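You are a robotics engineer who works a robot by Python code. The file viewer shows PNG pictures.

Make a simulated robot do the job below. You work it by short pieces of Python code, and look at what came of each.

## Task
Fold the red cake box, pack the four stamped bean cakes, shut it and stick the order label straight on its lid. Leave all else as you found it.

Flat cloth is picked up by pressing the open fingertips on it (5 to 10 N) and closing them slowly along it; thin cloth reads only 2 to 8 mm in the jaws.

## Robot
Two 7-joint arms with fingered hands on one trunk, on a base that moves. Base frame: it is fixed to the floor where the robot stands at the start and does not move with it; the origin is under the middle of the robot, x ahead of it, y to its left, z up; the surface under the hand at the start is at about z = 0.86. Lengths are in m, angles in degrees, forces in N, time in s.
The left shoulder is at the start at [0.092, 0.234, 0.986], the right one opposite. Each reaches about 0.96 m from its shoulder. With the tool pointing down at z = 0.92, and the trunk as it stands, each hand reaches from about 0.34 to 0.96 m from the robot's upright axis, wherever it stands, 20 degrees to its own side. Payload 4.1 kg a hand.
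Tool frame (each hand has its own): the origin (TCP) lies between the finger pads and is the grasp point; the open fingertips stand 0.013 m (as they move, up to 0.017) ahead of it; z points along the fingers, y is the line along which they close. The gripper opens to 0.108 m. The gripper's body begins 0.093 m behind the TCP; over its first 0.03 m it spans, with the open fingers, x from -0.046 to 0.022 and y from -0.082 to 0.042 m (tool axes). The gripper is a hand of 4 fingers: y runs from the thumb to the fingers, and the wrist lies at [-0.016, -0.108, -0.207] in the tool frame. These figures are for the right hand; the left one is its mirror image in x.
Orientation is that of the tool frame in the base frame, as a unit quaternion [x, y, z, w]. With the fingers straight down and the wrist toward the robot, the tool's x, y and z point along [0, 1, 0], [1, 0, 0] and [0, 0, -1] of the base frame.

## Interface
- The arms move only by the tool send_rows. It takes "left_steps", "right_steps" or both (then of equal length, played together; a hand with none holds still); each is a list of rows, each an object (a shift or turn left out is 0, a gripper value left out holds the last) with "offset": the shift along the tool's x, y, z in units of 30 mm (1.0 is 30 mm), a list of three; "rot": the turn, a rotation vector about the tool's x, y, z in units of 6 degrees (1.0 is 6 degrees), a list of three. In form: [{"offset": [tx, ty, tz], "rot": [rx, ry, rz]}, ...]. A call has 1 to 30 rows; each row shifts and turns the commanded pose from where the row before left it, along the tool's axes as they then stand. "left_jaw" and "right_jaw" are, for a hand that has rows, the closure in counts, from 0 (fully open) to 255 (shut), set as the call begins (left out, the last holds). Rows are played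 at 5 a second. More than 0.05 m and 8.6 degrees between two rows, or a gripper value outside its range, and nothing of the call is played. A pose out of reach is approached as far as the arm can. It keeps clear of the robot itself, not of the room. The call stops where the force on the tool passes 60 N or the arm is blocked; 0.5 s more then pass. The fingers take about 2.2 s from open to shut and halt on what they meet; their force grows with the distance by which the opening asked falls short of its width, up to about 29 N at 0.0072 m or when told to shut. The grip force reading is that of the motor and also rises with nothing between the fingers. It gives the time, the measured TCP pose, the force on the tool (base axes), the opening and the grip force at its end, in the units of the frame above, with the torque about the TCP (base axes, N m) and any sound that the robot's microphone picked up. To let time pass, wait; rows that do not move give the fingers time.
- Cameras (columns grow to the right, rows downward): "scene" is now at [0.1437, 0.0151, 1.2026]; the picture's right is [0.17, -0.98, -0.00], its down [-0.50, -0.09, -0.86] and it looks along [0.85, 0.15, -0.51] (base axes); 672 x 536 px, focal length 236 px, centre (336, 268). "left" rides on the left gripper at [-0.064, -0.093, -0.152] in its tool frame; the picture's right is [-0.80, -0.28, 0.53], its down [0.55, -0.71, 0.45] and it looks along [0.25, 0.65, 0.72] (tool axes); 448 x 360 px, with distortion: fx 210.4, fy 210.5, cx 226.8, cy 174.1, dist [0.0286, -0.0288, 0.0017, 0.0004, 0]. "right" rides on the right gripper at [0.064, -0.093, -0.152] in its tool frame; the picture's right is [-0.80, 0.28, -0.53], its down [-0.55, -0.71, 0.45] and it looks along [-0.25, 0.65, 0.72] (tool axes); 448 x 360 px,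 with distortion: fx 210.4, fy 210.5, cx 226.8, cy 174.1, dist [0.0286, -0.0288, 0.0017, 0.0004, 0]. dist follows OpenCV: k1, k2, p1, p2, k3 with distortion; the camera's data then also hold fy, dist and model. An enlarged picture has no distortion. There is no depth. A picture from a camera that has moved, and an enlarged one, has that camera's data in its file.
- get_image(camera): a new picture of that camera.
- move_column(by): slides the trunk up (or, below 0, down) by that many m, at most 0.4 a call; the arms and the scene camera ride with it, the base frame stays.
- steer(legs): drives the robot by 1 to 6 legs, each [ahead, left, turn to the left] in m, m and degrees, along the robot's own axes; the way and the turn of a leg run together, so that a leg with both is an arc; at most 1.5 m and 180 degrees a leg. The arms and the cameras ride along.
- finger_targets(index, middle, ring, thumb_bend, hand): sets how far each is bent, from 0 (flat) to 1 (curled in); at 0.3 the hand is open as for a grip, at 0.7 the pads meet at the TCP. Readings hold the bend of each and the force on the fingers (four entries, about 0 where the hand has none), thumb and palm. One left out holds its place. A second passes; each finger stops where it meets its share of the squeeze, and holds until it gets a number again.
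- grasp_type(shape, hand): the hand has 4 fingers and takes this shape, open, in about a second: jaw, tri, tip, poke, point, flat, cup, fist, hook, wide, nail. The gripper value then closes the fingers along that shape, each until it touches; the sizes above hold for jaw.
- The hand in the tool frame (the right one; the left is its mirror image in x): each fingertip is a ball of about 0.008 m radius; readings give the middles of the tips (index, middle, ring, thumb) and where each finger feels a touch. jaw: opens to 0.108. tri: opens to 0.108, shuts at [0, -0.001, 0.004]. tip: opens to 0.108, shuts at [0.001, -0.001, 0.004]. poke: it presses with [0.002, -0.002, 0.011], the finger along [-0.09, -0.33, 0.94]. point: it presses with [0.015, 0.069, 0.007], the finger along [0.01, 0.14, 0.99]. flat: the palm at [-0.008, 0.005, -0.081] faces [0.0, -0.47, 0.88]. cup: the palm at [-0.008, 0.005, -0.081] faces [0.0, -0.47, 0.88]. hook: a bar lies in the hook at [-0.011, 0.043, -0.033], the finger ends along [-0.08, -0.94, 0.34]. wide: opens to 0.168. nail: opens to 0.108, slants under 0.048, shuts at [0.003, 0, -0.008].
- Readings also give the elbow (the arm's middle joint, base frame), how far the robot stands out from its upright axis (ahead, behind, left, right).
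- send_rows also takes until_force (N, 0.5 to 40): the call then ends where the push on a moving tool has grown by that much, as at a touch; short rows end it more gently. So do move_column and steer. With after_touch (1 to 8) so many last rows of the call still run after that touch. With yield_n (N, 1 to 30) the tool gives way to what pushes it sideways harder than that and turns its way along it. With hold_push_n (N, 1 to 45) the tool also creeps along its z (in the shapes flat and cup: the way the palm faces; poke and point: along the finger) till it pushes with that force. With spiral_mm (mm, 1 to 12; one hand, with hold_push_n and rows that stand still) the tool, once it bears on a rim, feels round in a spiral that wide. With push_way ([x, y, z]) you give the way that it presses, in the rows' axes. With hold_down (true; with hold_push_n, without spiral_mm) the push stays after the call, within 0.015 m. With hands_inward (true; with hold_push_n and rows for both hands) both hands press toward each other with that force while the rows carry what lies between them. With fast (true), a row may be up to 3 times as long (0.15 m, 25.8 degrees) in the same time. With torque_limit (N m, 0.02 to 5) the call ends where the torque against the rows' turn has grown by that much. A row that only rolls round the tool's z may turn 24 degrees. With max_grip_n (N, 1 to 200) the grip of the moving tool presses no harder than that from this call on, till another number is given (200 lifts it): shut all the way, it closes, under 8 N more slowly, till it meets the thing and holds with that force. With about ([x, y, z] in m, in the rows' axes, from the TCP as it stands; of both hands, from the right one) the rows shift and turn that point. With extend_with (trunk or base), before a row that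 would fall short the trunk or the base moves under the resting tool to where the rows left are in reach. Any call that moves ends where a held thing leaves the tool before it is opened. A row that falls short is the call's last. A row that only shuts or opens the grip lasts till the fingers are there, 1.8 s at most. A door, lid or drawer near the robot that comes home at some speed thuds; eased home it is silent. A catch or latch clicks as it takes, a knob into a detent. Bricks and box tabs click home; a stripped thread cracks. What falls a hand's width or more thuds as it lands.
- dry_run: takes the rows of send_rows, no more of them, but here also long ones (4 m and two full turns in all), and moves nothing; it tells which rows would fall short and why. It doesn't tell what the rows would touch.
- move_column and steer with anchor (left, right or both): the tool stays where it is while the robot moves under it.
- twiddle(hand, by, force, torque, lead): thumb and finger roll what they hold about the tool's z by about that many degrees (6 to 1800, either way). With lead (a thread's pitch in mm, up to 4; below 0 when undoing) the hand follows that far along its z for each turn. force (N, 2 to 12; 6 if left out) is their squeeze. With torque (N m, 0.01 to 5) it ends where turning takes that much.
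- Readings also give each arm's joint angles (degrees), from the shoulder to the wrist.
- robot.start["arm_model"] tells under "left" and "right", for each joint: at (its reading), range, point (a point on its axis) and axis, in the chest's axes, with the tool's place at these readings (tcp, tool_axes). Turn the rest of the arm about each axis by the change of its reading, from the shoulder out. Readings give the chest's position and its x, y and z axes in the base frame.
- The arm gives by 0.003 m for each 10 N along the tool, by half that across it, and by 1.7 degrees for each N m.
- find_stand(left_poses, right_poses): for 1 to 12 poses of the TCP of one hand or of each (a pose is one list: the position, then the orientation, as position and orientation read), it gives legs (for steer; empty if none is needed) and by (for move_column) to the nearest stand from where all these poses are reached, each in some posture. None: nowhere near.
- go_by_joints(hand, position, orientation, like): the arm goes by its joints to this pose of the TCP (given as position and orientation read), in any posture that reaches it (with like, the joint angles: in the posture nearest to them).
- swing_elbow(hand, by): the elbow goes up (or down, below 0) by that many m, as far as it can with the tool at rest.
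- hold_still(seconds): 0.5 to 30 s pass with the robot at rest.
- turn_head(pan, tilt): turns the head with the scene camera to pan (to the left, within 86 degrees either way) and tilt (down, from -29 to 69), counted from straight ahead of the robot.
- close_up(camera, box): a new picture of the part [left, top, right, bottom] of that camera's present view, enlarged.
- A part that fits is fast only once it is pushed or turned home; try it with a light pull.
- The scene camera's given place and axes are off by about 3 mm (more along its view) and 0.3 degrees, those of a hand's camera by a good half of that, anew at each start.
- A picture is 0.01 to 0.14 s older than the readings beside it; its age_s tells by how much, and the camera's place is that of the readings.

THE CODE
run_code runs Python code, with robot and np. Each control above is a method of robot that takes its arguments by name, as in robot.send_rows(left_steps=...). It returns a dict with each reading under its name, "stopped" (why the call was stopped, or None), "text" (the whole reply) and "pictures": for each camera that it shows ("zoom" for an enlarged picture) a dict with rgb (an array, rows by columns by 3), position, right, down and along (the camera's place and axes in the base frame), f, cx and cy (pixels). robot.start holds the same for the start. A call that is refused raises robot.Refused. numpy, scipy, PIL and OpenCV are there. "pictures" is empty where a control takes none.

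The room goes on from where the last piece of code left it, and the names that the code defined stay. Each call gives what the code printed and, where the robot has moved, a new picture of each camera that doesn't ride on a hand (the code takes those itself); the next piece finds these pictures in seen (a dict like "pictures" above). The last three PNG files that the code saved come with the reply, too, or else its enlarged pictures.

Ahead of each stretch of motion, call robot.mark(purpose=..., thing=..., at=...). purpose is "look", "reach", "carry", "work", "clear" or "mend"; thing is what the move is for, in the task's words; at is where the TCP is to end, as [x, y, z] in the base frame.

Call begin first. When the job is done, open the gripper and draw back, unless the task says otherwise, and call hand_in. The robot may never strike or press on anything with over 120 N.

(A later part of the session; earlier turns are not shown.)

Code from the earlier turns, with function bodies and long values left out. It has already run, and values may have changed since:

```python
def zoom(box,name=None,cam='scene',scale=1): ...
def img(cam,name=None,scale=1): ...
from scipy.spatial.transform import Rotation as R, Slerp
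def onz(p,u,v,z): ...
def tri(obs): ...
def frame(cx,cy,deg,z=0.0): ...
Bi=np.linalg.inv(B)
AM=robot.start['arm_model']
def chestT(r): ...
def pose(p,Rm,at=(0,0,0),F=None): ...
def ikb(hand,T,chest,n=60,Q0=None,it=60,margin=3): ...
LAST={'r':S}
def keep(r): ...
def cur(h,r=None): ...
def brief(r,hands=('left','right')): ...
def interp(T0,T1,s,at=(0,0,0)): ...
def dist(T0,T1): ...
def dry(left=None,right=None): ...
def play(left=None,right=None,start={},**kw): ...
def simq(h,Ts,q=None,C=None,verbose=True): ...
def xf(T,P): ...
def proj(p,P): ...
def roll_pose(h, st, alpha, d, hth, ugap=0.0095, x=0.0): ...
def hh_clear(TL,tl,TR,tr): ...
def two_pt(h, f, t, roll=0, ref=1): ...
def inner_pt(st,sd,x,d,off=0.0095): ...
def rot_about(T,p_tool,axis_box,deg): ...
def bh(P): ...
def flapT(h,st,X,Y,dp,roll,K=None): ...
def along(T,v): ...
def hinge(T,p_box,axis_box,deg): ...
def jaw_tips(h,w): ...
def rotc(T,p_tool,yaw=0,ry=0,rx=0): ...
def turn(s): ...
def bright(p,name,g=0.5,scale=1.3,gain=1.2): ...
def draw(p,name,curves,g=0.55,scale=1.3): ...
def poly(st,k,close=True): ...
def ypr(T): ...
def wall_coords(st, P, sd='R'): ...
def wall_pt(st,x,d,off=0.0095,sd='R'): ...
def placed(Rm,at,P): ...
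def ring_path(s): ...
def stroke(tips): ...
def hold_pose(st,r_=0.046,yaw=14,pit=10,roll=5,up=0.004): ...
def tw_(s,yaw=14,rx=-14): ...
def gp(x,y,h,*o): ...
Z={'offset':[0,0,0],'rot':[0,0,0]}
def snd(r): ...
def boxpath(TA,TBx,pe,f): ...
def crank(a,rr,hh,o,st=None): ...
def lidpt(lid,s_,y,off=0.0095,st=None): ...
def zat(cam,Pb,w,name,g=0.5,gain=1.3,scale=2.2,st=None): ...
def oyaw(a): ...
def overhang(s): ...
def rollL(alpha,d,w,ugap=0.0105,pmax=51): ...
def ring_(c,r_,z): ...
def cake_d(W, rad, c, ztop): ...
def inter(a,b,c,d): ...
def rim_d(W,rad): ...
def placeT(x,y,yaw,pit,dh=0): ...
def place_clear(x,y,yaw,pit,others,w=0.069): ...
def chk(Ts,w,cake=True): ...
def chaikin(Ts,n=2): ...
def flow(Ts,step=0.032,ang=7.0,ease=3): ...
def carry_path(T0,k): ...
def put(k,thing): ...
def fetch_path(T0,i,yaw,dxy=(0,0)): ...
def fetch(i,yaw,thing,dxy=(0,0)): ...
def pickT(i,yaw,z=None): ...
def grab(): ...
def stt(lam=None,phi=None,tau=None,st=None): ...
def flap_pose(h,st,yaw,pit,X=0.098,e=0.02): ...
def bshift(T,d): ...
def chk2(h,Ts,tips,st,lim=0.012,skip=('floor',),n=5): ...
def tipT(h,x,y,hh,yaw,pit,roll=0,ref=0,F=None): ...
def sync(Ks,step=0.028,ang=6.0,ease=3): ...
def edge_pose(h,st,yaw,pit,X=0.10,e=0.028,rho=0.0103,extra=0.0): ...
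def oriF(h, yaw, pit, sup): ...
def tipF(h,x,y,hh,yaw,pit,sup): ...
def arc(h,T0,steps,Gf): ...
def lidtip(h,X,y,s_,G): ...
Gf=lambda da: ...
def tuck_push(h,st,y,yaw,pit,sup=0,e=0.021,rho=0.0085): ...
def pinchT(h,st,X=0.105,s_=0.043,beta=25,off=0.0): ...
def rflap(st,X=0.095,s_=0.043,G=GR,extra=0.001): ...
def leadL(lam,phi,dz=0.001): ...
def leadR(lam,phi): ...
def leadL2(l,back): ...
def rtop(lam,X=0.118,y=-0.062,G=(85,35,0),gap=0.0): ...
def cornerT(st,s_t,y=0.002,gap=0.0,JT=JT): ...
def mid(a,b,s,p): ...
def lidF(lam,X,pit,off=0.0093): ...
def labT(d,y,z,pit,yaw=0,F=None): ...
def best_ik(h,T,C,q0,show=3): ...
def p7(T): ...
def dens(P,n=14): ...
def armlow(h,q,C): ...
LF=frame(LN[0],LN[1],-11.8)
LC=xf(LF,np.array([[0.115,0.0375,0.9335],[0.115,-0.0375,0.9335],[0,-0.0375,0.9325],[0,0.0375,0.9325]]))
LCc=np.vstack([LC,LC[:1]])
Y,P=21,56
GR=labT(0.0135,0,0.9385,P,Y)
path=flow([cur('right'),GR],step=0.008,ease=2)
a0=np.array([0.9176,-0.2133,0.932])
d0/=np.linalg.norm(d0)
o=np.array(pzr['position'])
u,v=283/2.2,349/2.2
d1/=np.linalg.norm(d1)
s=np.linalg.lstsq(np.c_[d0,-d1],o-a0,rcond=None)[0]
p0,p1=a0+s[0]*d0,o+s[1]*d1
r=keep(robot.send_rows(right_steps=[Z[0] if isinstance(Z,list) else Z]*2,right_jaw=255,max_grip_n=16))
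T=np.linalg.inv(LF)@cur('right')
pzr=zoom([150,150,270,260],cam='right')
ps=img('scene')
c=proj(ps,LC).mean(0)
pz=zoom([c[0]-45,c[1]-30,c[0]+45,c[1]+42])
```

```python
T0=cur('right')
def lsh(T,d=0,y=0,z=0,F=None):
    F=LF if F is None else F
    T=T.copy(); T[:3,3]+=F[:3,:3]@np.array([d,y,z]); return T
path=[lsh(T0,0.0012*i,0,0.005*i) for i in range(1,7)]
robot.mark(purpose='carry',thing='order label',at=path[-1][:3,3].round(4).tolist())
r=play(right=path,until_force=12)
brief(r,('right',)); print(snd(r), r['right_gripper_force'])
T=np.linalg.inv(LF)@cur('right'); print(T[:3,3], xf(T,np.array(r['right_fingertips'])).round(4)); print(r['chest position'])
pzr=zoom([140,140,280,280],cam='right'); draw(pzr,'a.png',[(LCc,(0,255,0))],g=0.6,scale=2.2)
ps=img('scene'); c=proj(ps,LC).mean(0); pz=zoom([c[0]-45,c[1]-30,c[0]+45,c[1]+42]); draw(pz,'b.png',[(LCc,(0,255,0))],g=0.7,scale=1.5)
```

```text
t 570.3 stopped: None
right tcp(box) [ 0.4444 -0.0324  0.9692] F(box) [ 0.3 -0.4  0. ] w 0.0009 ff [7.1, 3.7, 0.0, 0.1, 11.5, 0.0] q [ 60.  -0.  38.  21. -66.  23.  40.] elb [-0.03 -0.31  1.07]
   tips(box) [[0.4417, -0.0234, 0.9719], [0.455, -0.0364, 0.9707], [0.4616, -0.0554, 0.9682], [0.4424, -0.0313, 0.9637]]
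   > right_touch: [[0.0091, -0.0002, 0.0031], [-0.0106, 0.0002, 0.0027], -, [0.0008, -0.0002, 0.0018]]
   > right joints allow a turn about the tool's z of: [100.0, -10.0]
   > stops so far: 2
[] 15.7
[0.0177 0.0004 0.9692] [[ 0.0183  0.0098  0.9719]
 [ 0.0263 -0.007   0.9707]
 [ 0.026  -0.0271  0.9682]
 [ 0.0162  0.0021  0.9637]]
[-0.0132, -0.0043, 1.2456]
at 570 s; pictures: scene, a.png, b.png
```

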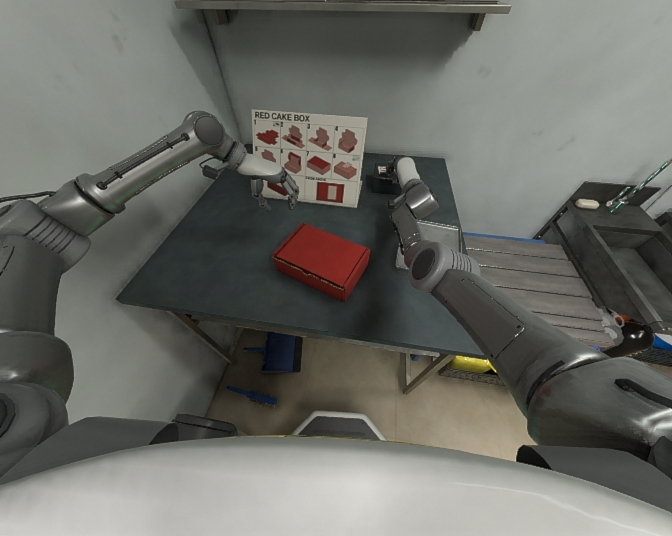

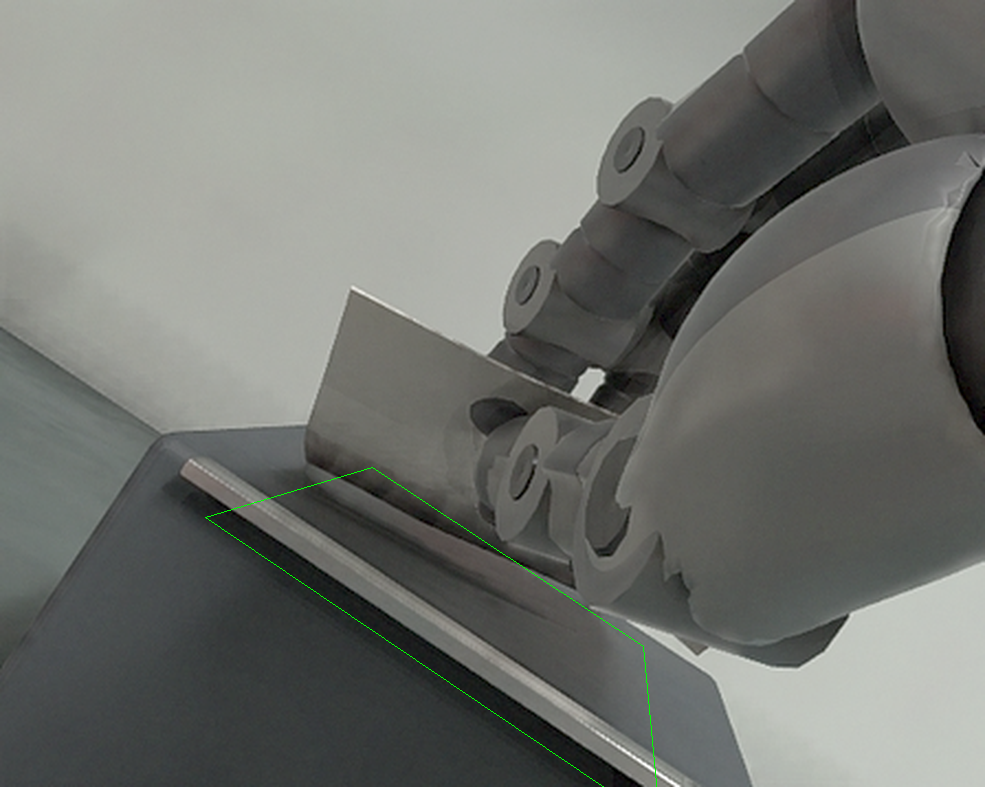

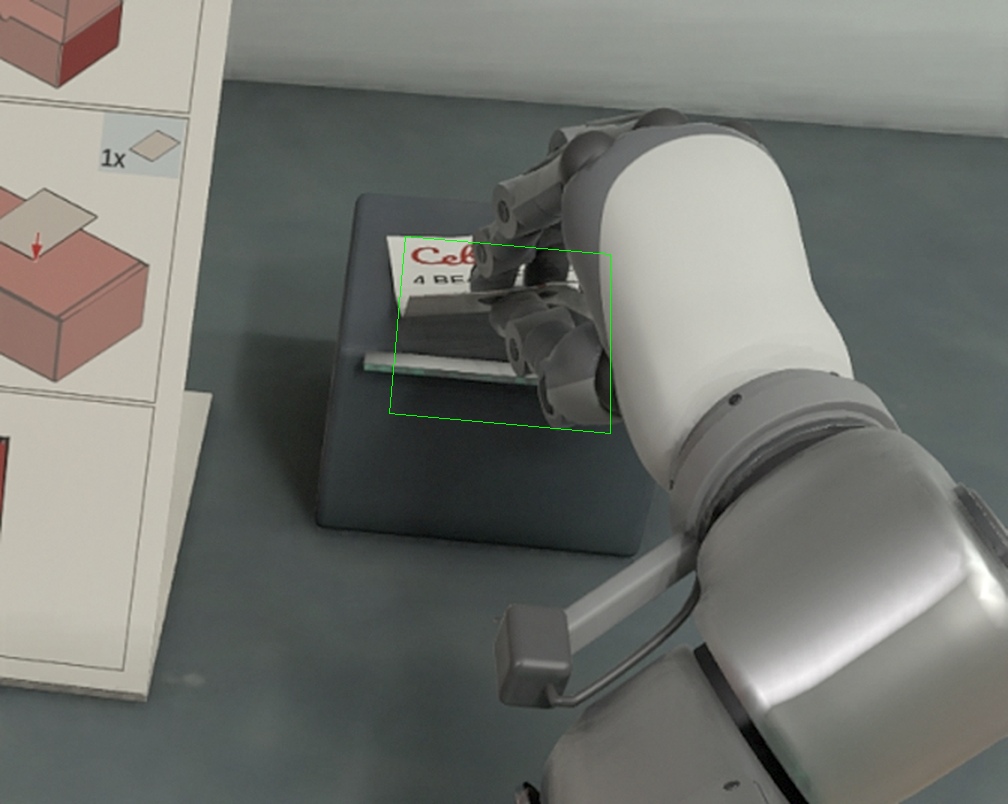

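```python
robot.mark(purpose='carry',thing='order label',at=(cur('right')[:3,3]+[0,0,0.07]).round(4).tolist())
r=keep(robot.move_column(by=0.07))
brief(r,('right',)); print(snd(r), r['right_gripper_force'], r['chest position'])
pzr=zoom([140,140,280,280],cam='right'); draw(pzr,'a.png',[],g=0.6,scale=2.2)
ps=img('scene'); c=proj(ps,cur('right')[:3,3][None])[0]; pz=zoom([c[0]-45,c[1]-30,c[0]+45,c[1]+42]); draw(pz,'b.png',[],g=0.7,scale=1.5)
pl=img('left'); draw(pl,'c.png',[],g=0.7,scale=2); print(proj(pl,cur('right')[:3,3][None]))
```

```text
t 571.7 stopped: None
right tcp(box) [ 0.4436 -0.033   1.0379] F(box) [-0.5  0.8 -0.2] w 0.0005 ff [7.4, 4.1, 0.1, 0.1, 11.4, 0.0] q [ 59.  -0.  35.  22. -63.  23.  40.] elb [-0.03 -0.31  1.14]
   tips(box) [[0.4417, -0.0228, 1.0392], [0.4542, -0.037, 1.0394], [0.4605, -0.0549, 1.0373], [0.4408, -0.0324, 1.0315]]
   > right_touch: [[0.0091, -0.0003, 0.0032], [-0.0091, 0.0, 0.003], -, [0.0018, -0.0015, 0.0022]]
   > stops so far: 2
[] 15.8 [-0.0133, -0.0031, 1.3165]
[[140.5219 141.2409]]
at 572 s; pictures: scene, a.png, b.png, c.png
```

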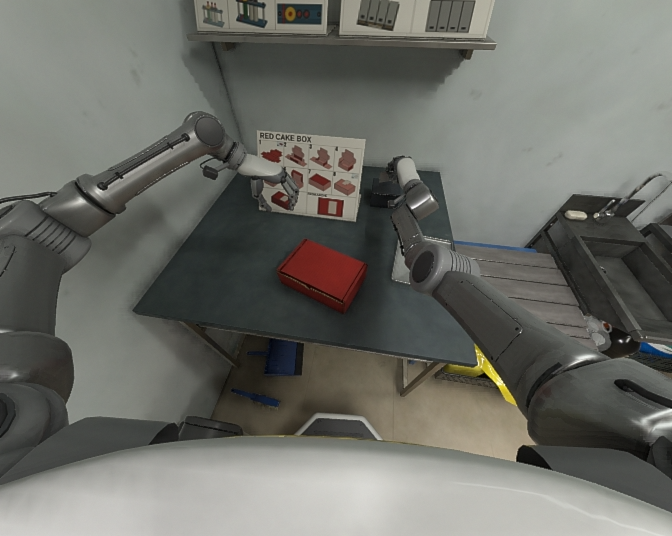

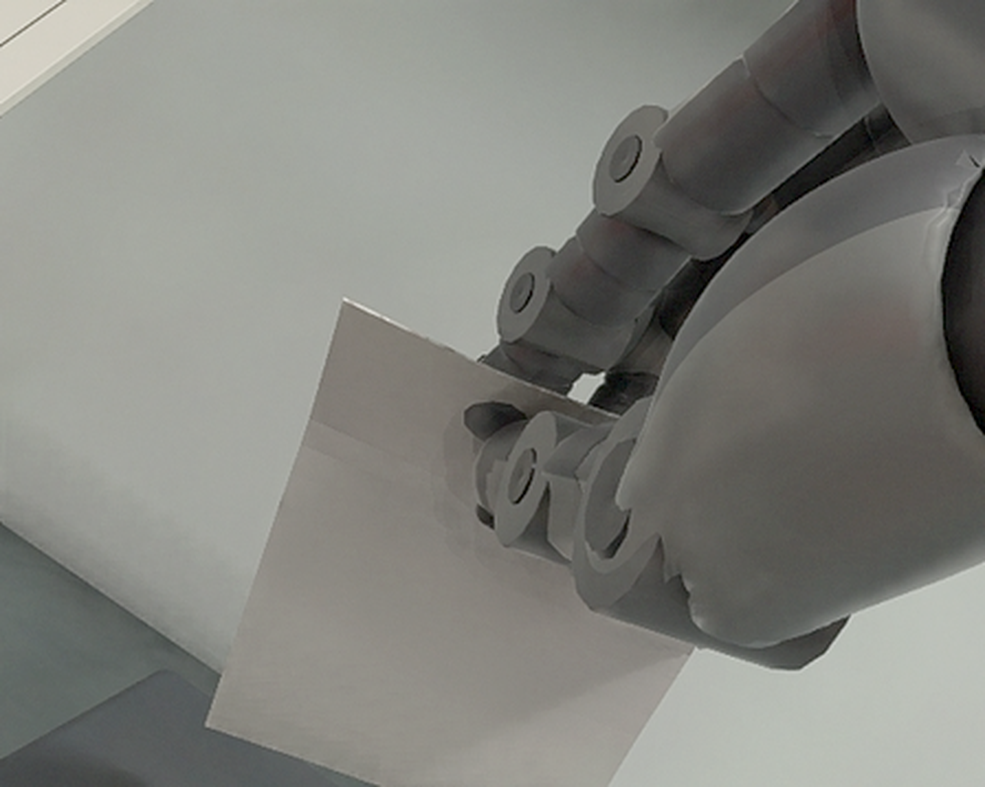

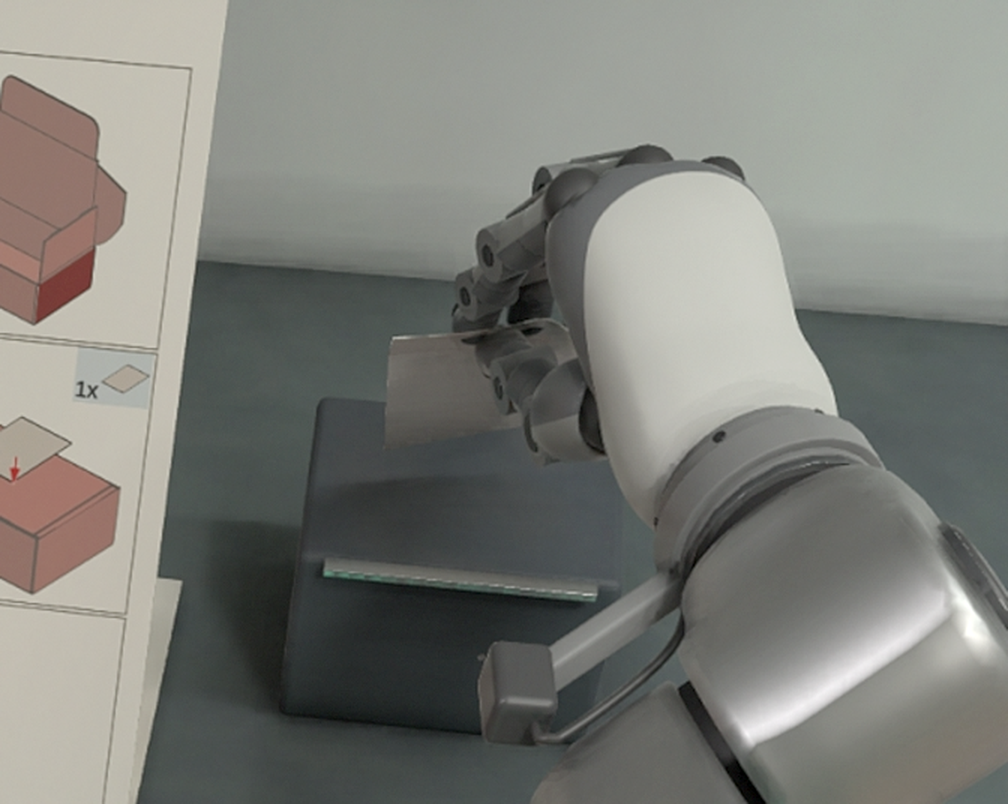

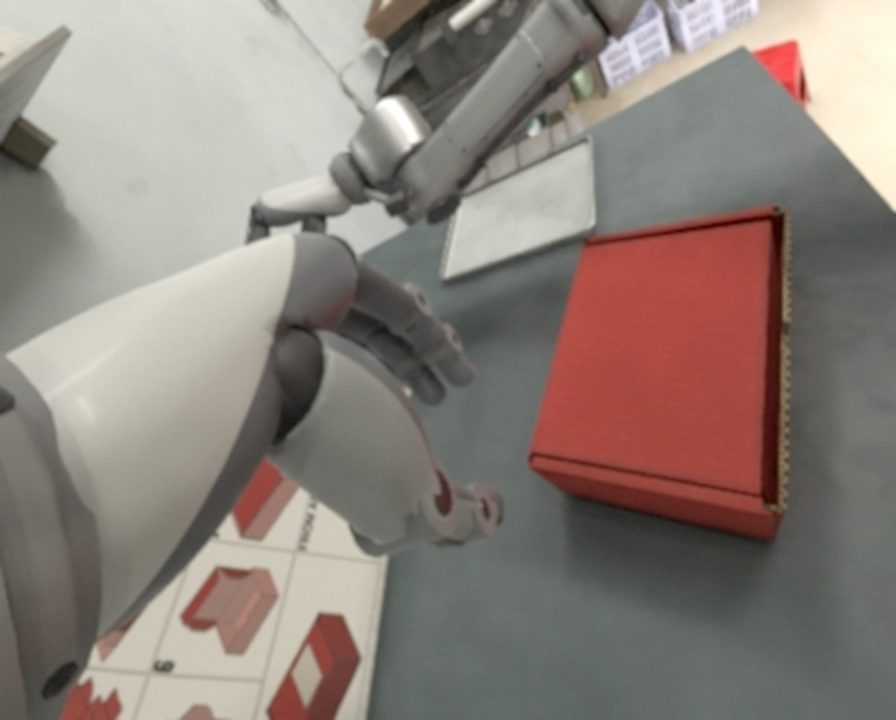

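```python
pzr2=zoom([150,170,290,310],cam='right'); draw(pzr2,'a.png',[],g=0.6,scale=2.2)
pz2=zoom([c[0]-17,c[1]-8,c[0]+19,c[1]+20]); draw(pz2,'b.png',[],g=0.6,scale=1.5)
TR=cur('right'); TRi=np.linalg.inv(TR)
nl=tri([(pzr,343/2.2,299/2.2),(pz,391/1.5,338/1.5)]); fl=tri([(pzr,206/2.2,726/2.2),(pz,385/1.5,449/1.5)])
print(nl,fl, np.linalg.norm(nl[0]-fl[0])); print(xf(TRi,np.array([nl[0],fl[0]])).round(4)); print(xf(np.linalg.inv(LF),np.array([nl[0],fl[0]])).round(4))
```

```text
(array([ 0.9241, -0.215 ,  1.0387]), [np.float64(0.0008968591831889701), np.float64(0.0008968591831889794)]) (array([ 0.9972, -0.2374,  0.9494]), [np.float64(0.0016475419997133633), np.float64(0.0016475419997134917)]) 0.11751890303246156
[[ 0.039   0.0031  0.0034]
 [ 0.0049 -0.0326  0.1101]]
[[0.0069 0.0382 1.0387]
 [0.0831 0.0313 0.9494]]
at 572 s; pictures: a.png, b.png
```

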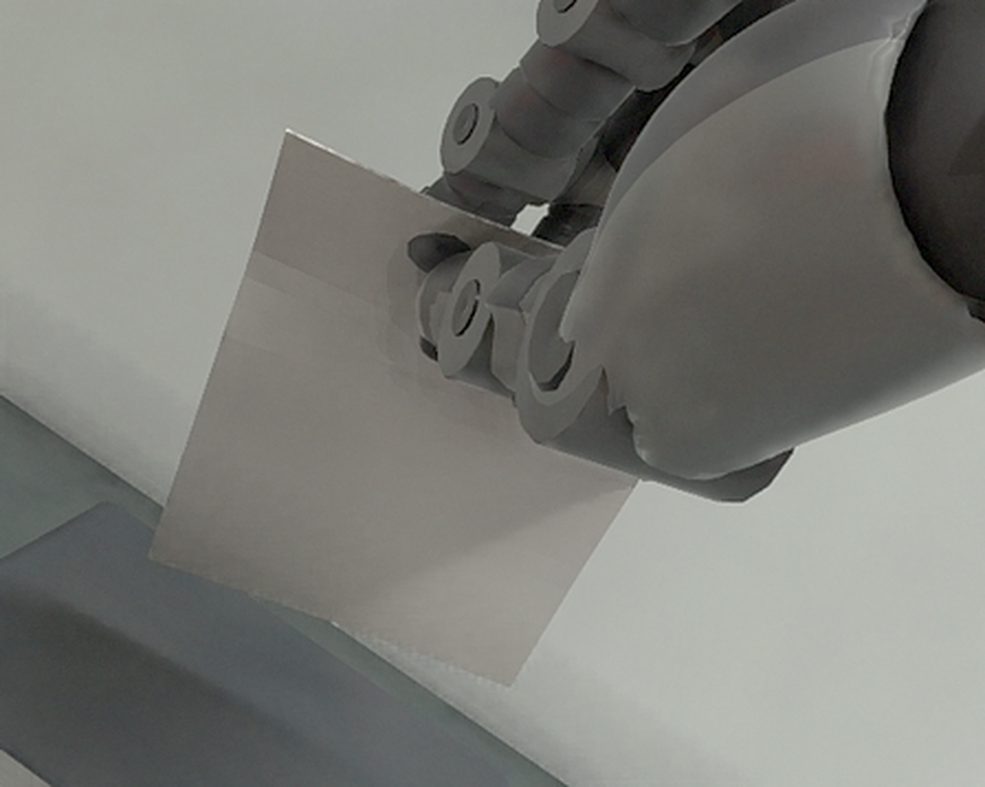

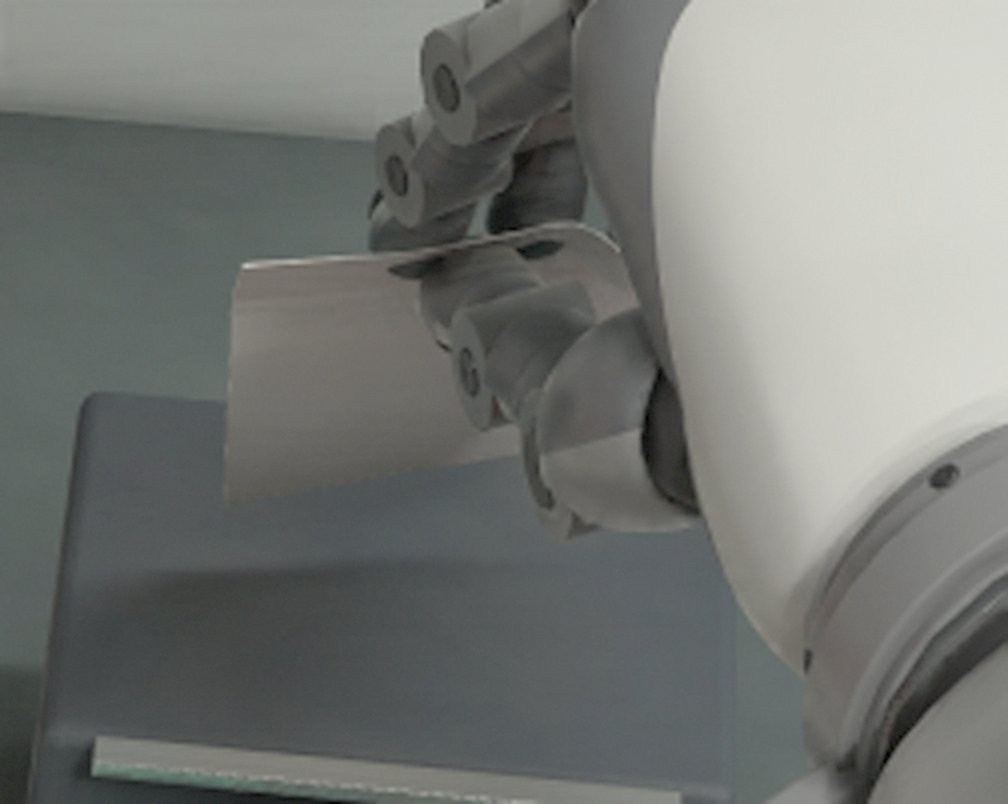

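```python
def ray(p,u,v):
    d=np.array(p['along'])+np.array(p['right'])*(u-p['cx'])/p['f']+np.array(p['down'])*(v-p['cy'])/p['f']; return np.array(p['position']),d/np.linalg.norm(d)
def rayplane(p,uv,q,uv1,uv2):
    o,d=ray(p,*uv); o2,a=ray(q,*uv1); _,b=ray(q,*uv2); n=np.cross(a,b); return o+d*((o2-o)@n)/(d@n)
S=lambda u,v,s:(u/s,v/s)
nl=tri([(pzr2,*S(286,130,2.2)),(pz2,*S(241,265,1.5))]); fl=tri([(pzr2,*S(149,557,2.2)),(pz2,*S(224,505,1.5))]); print(nl,fl)
fr=rayplane(pzr2,S(511,686,2.2),pz2,S(224,505,1.5),S(520,457,1.5))
nm=rayplane(pzr2,S(420,192,2.2),pz2,S(241,265,1.5),S(420,251,1.5))
NLp,FLp=nl[0],fl[0]
print(np.linalg.norm(fr-FLp),np.linalg.norm(NLp-FLp), (fr-FLp)@(NLp-FLp)/np.linalg.norm(fr-FLp)/np.linalg.norm(NLp-FLp))
W=np.array([NLp,FLp,fr,nm]); print(xf(TRi,W).round(4)); print(xf(np.linalg.inv(LF),W).round(4))
e1=(FLp-NLp); e1/=np.linalg.norm(e1); e2=FLp-fr; e2/=np.linalg.norm(e2); print(TRi[:3,:3]@e1,TRi[:3,:3]@e2, TRi[:3,:3]@np.cross(e1,e2))
print(LF[:3,:3].T@e1,LF[:3,:3].T@e2)
print(ypr(np.linalg.inv(LF)@TR) if True else '')
```

```text
(array([ 0.9235, -0.2153,  1.0388]), [np.float64(0.0011568588455631945), np.float64(0.0011568588455632223)]) (array([ 0.9957, -0.2371,  0.9501]), [np.float64(0.0015061445852156004), np.float64(0.0015061445852155636)])
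0.07783846235319897 0.1163706063116511 -0.05805757336166504
[[ 0.0389  0.0028  0.0029]
 [ 0.0054 -0.0329  0.1084]
 [-0.0703 -0.029   0.0907]
 [ 0.0185  0.0024 -0.002 ]]
[[ 0.0064  0.0378  1.0388]
 [ 0.0815  0.0312  0.9501]
 [ 0.097  -0.044   0.9629]
 [ 0.0098  0.0172  1.041 ]]
[-0.2878 -0.3066  0.9073] [ 0.9725 -0.0494  0.2278] [-0.025   0.9478  0.3124]
[ 0.6451 -0.0567 -0.762 ] [-0.1997  0.9659 -0.1648]
[52.9 56.1  0.2]
at 572 s; pictures: none, as the robot has not moved
```

```python
ps=img('scene'); LID=np.array([[0.692,0.060,0.934],[0.578,-0.125,0.934],[0.449,-0.046,0.932],[0.558,0.136,0.932]])
uv=proj(ps,LID); c=uv.mean(0); pb=zoom([c[0]-56,c[1]-42,c[0]+56,c[1]+48]); draw(pb,'a.png',[],g=0.6,scale=1.6)
pl=img('left'); uv=proj(pl,LID); print(uv); c=uv.mean(0); plz=zoom([c[0]-100,c[1]-90,min(448,c[0]+100),c[1]+90],cam='left'); draw(plz,'b.png',[],g=0.6,scale=2.4)
print(proj(pb,LID)*1.6, proj(plz,LID)*2.4)
```

```text
[[265.1544 227.9821]
 [291.4392 124.9481]
 [384.7902 110.7925]
 [383.7518 244.8244]]
[[379.2773 123.6247]
 [924.3634 349.5519]
 [712.8016 699.2119]
 [135.0396 430.317 ]] [[219.6978 673.315 ]
 [344.5914 184.278 ]
 [785.4996 117.1285]
 [779.0692 750.7671]]
at 572 s; pictures: a.png, b.png
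```

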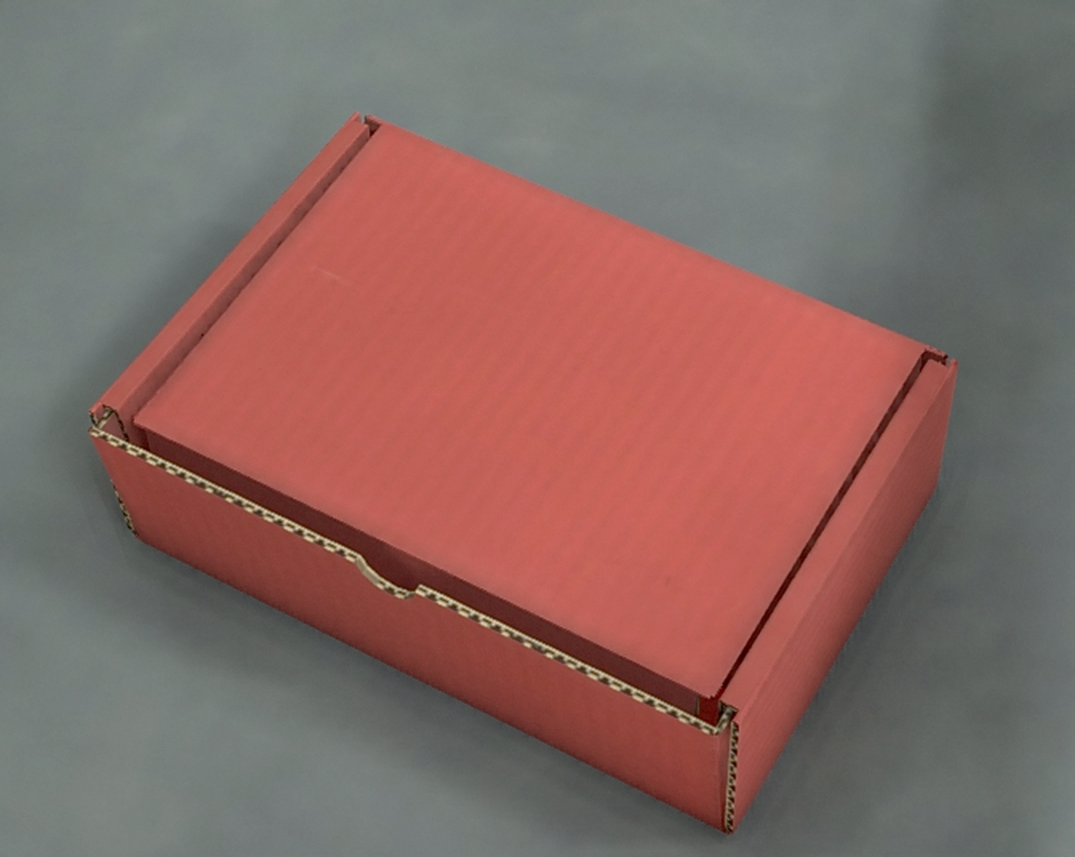

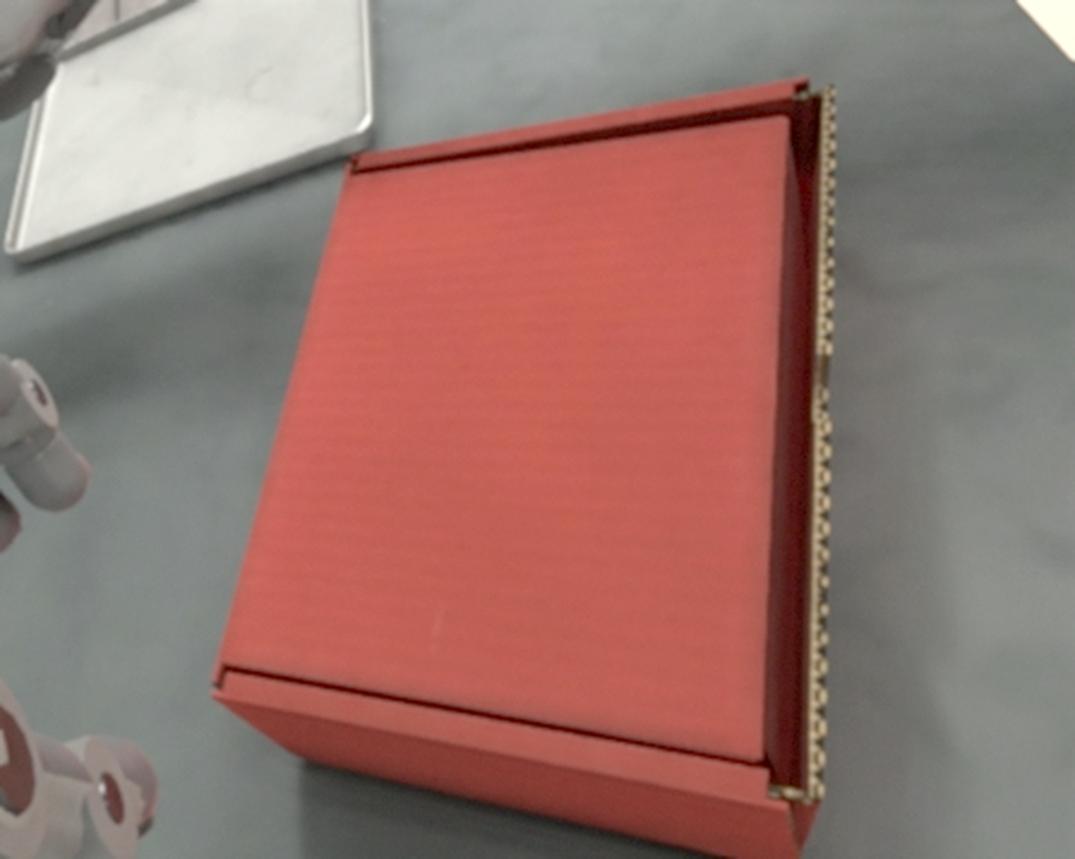

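```python
sc=[(381,125),(924,352),(714,697),(134,423)]; lc=[(225,664),(353,174),(788,115),(763,761)]
out=[tri([(pb,*S(*a,1.6)),(plz,*S(*b,2.4))]) for a,b in zip(sc,lc)]
for o in out: print(o)
LID=np.array([o[0] for o in out])
def hd(v): return np.degrees(np.arctan2(v[1],v[0]))
print(hd(LID[0]-LID[1])-90,hd(LID[3]-LID[2])-90,hd(LID[0]-LID[3]),hd(LID[1]-LID[2]),LID.mean(0))
print([np.linalg.norm(LID[i]-LID[(i+1)%4]).round(4) for i in range(4)])
LS=np.array([onz(pb,*S(*a,1.6),z) for a,z in zip(sc,(0.935,0.935,0.931,0.931))]); print(LS.round(4),hd(LS[0]-LS[1])-90,hd(LS[3]-LS[2])-90,hd(LS[0]-LS[3]),hd(LS[1]-LS[2]),LS.mean(0))
print(xf(Bi,LID).round(4))
```

```text
(array([0.6884, 0.059 , 0.9369]), [np.float64(9.117493425592667e-05), np.float64(9.117493425607703e-05)])
(array([ 0.5734, -0.1238,  0.938 ]), [np.float64(0.00034370106830341926), np.float64(0.0003437010683034053)])
(array([ 0.4487, -0.046 ,  0.933 ]), [np.float64(0.000549607033660928), np.float64(0.000549607033661128)])
(array([0.5622, 0.1369, 0.9306]), [np.float64(0.00013833034365519936), np.float64(0.00013833034365522563)])
-32.161392391096655 -31.82522559147551 -31.661086789785674 -31.973778009127695 [0.5682 0.0065 0.9346]
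[np.float64(0.216), np.float64(0.1471), np.float64(0.2152), np.float64(0.1484)]
[[ 0.6903  0.0592  0.935 ]
 [ 0.5761 -0.1246  0.935 ]
 [ 0.4503 -0.0465  0.931 ]
 [ 0.5618  0.1369  0.931 ]] -31.838714130622158 -31.300713618416005 -31.13934969962826 -31.821838380873672 [0.5696 0.0062 0.933 ]
[[ 0.0764  0.1078  0.9369]
 [ 0.0753 -0.1081  0.938 ]
 [-0.0717 -0.1078  0.933 ]
 [-0.0718  0.1074  0.9306]]
at 572 s; pictures: none, as the robot has not moved
```

```python
pg=zoom([305,180,360,224]); draw(pg,'a.png',[],g=0.8,scale=1.5)
BL=frame(0.5682,0.0065,-31.87)
# label frame in the tool: columns = long axis, left axis, normal ; origin = near edge middle
al=np.radians(14.5); Rlt=np.array([[-np.sin(al),0,np.cos(al)],[np.cos(al),0,np.sin(al)],[0,1,0]]).T; olt=np.array([0.0025,0.001,-0.0057])
print(np.linalg.det(Rlt))
def plT(x,y,z,phi=34,yaw=0,roll=0):
    Rl=R.from_euler('z',yaw,degrees=True).as_matrix()@R.from_euler('y',phi,degrees=True).as_matrix()@R.from_euler('x',roll,degrees=True).as_matrix()
    return pose((x,y,z),Rl@Rlt.T,at=olt,F=BL)
PP=plT(-0.020,-0.019,1.04); PF=plT(-0.053,-0.019,0.963)
print(ypr(PP),PP[:3,3],PF[:3,3])
C=chestT(LAST['r']); q0=LAST['r']['right_joint angles']
print(best_ik('right',PP,C,q0)); print(best_ik('right',PF,C,q0))
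T0=cur('right')
K1=lsh(T0,-0.17,0.01,0.025); K1[:3,:3]=interp(T0,PP,0.3)[:3,:3]
path=flow([T0,K1,lsh(PP,0.03,-0.08,0.015,BL),PP],step=0.03,ease=3); print(len(path))
dry(right=path)
o=simq('right',path+flow([PP,PF],step=0.02))
print([armlow('right',q,C) for q,e in o])
```

```text
1.0
[12.1 56.9  8. ] [ 0.5445 -0.0023  1.0357] [0.5165 0.0151 0.9587]
([([25.0, 2.0, -67.0, 93.0, -70.0, -90.0, 90.0], [0.2, -0.24, 0.97], 25)], ('near', [[-5.0, -20.0, -39.0, 92.0, -105.0, -49.0, 88.0]], [[0.04, -0.1, 0.96]]))
([([15.0, 1.0, -63.0, 106.0, 102.0, 85.0, -103.0], [0.14, -0.23, 0.95], 24)], ('near', [[-11.0, -20.0, -37.0, 83.0, -121.0, -48.0, 106.0]], [[0.01, -0.1, 0.96]]))
19
every row is in reach
right fingertips at the last pose, as now bent (base frame): [[0.554, 0.004, 1.04], [0.549, -0.014, 1.038], [0.536, -0.028, 1.033], [0.546, 0.001, 1.032]]
lost at [ 0.155 -0.091  1.057] [  10.  -22.   11.  103. -163.   17.  146.]
[1.013, 0.992, 0.966, 0.947, 0.937, 0.932, 0.929, 0.929, 0.939, 0.953]
at 572 s; pictures: scene, a.png
```

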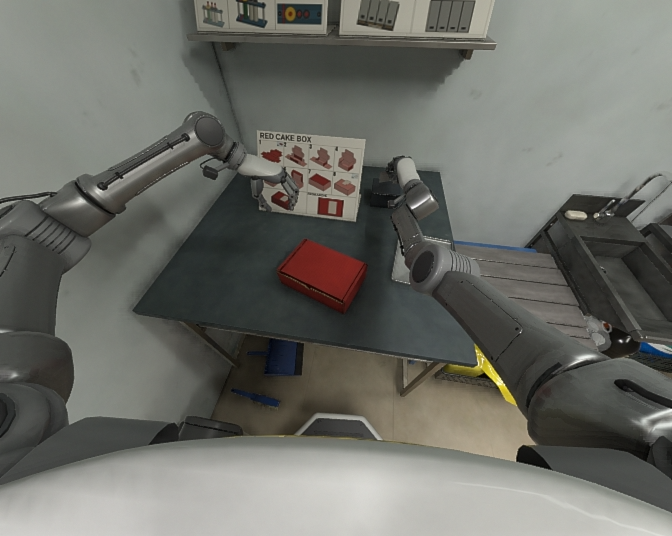

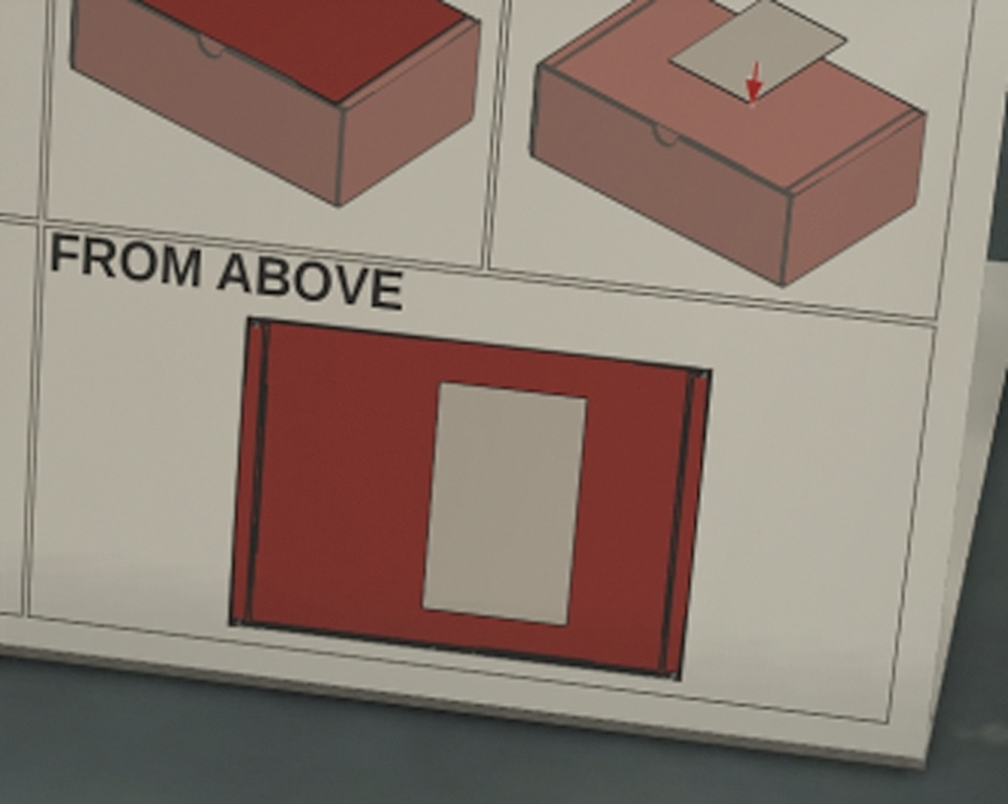

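```python
low=[]
for T in path[::2]:
    Q,el=ikb('right',T,C,n=60,it=60)
    v=[armlow('right',q,C) for q in Q]; v=[a for a in v if a is not None]; low.append(min(v) if v else None)
print(low)
PW=plT(-0.10,-0.025,0.975); PW2=plT(-0.10,-0.12,1.03)
dry(right=path[1::2]+flow([PP,PF],step=0.03,ease=1)+flow([PF,PW,PW2],step=0.03,ease=1))
import json; print(AM['right']['range'])
# label corners along the path against the sign's right edge
WL=np.array([[0.0389,0.0028,0.0029],[0.0054,-0.0329,0.1084],[-0.0703,-0.029,0.0907],[0.064,-0.093,-0.152]])
for T in path: 
    w=xf(T,WL); print(T[:3,3].round(3),w[1].round(3),w[3].round(3), round(float(np.linalg.norm(w[1,:2]-[0.86,-0.13])),3))
```

```text
[1.01, 0.965, 0.938, 0.918, 0.914, 0.923, 0.927, 0.934, 0.935, 0.93]
every row is in reach
right fingertips at the last pose, as now bent (base frame): [[0.433, -0.04, 1.03], [0.427, -0.058, 1.028], [0.414, -0.072, 1.024], [0.424, -0.043, 1.022]]
[[-66.0, 170.0], [-23.0, 147.0], [-147.0, 147.0], [2.0, 144.0], [-164.0, 164.0], [-115.0, 115.0], [-172.0, 172.0]]
[ 0.916 -0.252  1.039] [ 0.986 -0.235  0.952] [ 0.731 -0.216  1.047] 0.164
[ 0.898 -0.247  1.042] [ 0.968 -0.231  0.955] [ 0.712 -0.207  1.05 ] 0.147
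[ 0.869 -0.239  1.047] [ 0.94  -0.224  0.959] [ 0.685 -0.195  1.055] 0.124
[ 0.841 -0.231  1.051] [ 0.912 -0.218  0.964] [ 0.658 -0.182  1.059] 0.102
[ 0.813 -0.222  1.054] [ 0.884 -0.21   0.967] [ 0.631 -0.168  1.062] 0.084
[ 0.785 -0.213  1.057] [ 0.857 -0.202  0.97 ] [ 0.605 -0.153  1.065] 0.072
[ 0.757 -0.202  1.058] [ 0.83  -0.193  0.972] [ 0.58  -0.136  1.067] 0.07
[ 0.73  -0.19   1.059] [ 0.803 -0.183  0.973] [ 0.555 -0.119  1.068] 0.078
[ 0.703 -0.177  1.059] [ 0.777 -0.172  0.973] [ 0.531 -0.1    1.068] 0.093
[ 0.676 -0.165  1.058] [ 0.75  -0.161  0.972] [ 0.507 -0.08   1.068] 0.114
[ 0.65  -0.151  1.057] [ 0.724 -0.149  0.971] [ 0.484 -0.06   1.068] 0.137
[ 0.624 -0.137  1.056] [ 0.698 -0.137  0.97 ] [ 0.462 -0.04   1.067] 0.162
[ 0.599 -0.121  1.054] [ 0.673 -0.124  0.969] [ 0.44  -0.018  1.066] 0.187
[ 0.574 -0.105  1.052] [ 0.648 -0.109  0.967] [0.42  0.004 1.065] 0.213
[ 0.552 -0.085  1.05 ] [ 0.627 -0.091  0.964] [0.402 0.03  1.063] 0.236
[ 0.539 -0.059  1.046] [ 0.613 -0.067  0.961] [0.391 0.059 1.06 ] 0.255
[ 0.539 -0.031  1.041] [ 0.613 -0.039  0.956] [0.392 0.088 1.055] 0.263
[ 0.543 -0.012  1.037] [ 0.617 -0.02   0.952] [0.396 0.107 1.052] 0.267
[ 0.545 -0.002  1.036] [ 0.619 -0.01   0.951] [0.398 0.117 1.05 ] 0.269
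at 572 s; pictures: scene
```

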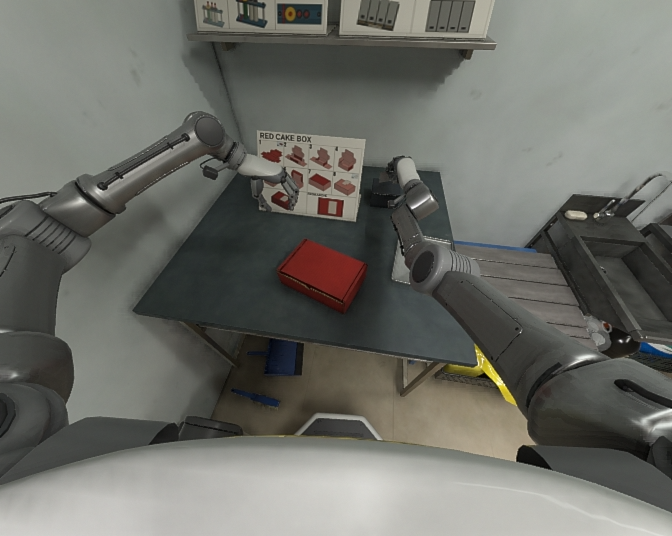

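```python
PP=plT(-0.020,-0.019,1.046)
path=flow([T0,K1,lsh(PP,0.03,-0.08,0.012,BL),PP],step=0.026,ease=3); print(len(path))
robot.mark(purpose='carry',thing='order label',at=PP[:3,3].round(4).tolist())
r=play(right=path)
brief(r,('right',)); print(snd(r), r['right_gripper_force'], r['chest position'])
print(dist(cur('right'),PP))
TGT=xf(BL,np.array([[0.0575,0.0185,0.9368],[0.0575,-0.0565,0.9368],[-0.0575,-0.0565,0.9324],[-0.0575,0.0185,0.9324],[0.0575,0.0185,0.9368]]))
LIDc=np.vstack([LID,LID[:1]])
def views(sb=None):
    global pzr,pb,plz
    ps=img('scene'); c=proj(ps,LID).mean(0); pb=zoom(sb or [c[0]-56,c[1]-52,c[0]+56,c[1]+38]); draw(pb,'a.png',[(TGT,(0,255,0)),(LIDc,(0,255,255))],g=0.6,scale=1.6)
    pl=img('left'); c=proj(pl,TGT).mean(0); c=np.clip(c,[100,90],[348,270]); plz=zoom([c[0]-100,c[1]-90,c[0]+100,c[1]+90],cam='left'); draw(plz,'b.png',[(TGT,(0,255,0)),(LIDc,(0,255,255))],g=0.6,scale=2.4)
    pzr=zoom([130,150,310,320],cam='right'); draw(pzr,'c.png',[(TGT,(0,255,0)),(LIDc,(0,255,255))],g=0.6,scale=2.2)
views()
```

```text
22
t 577.4 stopped: None
right tcp(box) [-0.013  -0.0205  1.045 ] F(box) [ 0.   0.1 -0.2] w 0.0004 ff [6.5, 4.4, 0.0, 0.0, 10.9, 0.1] q [ 20.  -1. -61.  94. -76. -83.  86.] elb [-0.21 -0.41  0.96]
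   tips(box) [[-0.0097, -0.011, 1.0475], [-0.0056, -0.0293, 1.0452], [-0.0089, -0.0484, 1.0397], [-0.0155, -0.0191, 1.0386]]
   > right_touch: [[0.0086, -0.0012, 0.0036], [-0.0094, -0.0014, 0.0036], -, [0.0012, -0.0008, 0.0034]]
   > right joints allow a turn about the tool's z of: [10.0, -320.0]
   > stops so far: 2
[] 15.7 [-0.0142, -0.0028, 1.3178]
(np.float64(0.003302195689920227), np.float64(0.348236468625613))
at 577 s; pictures: scene, a.png, b.png, c.png
```

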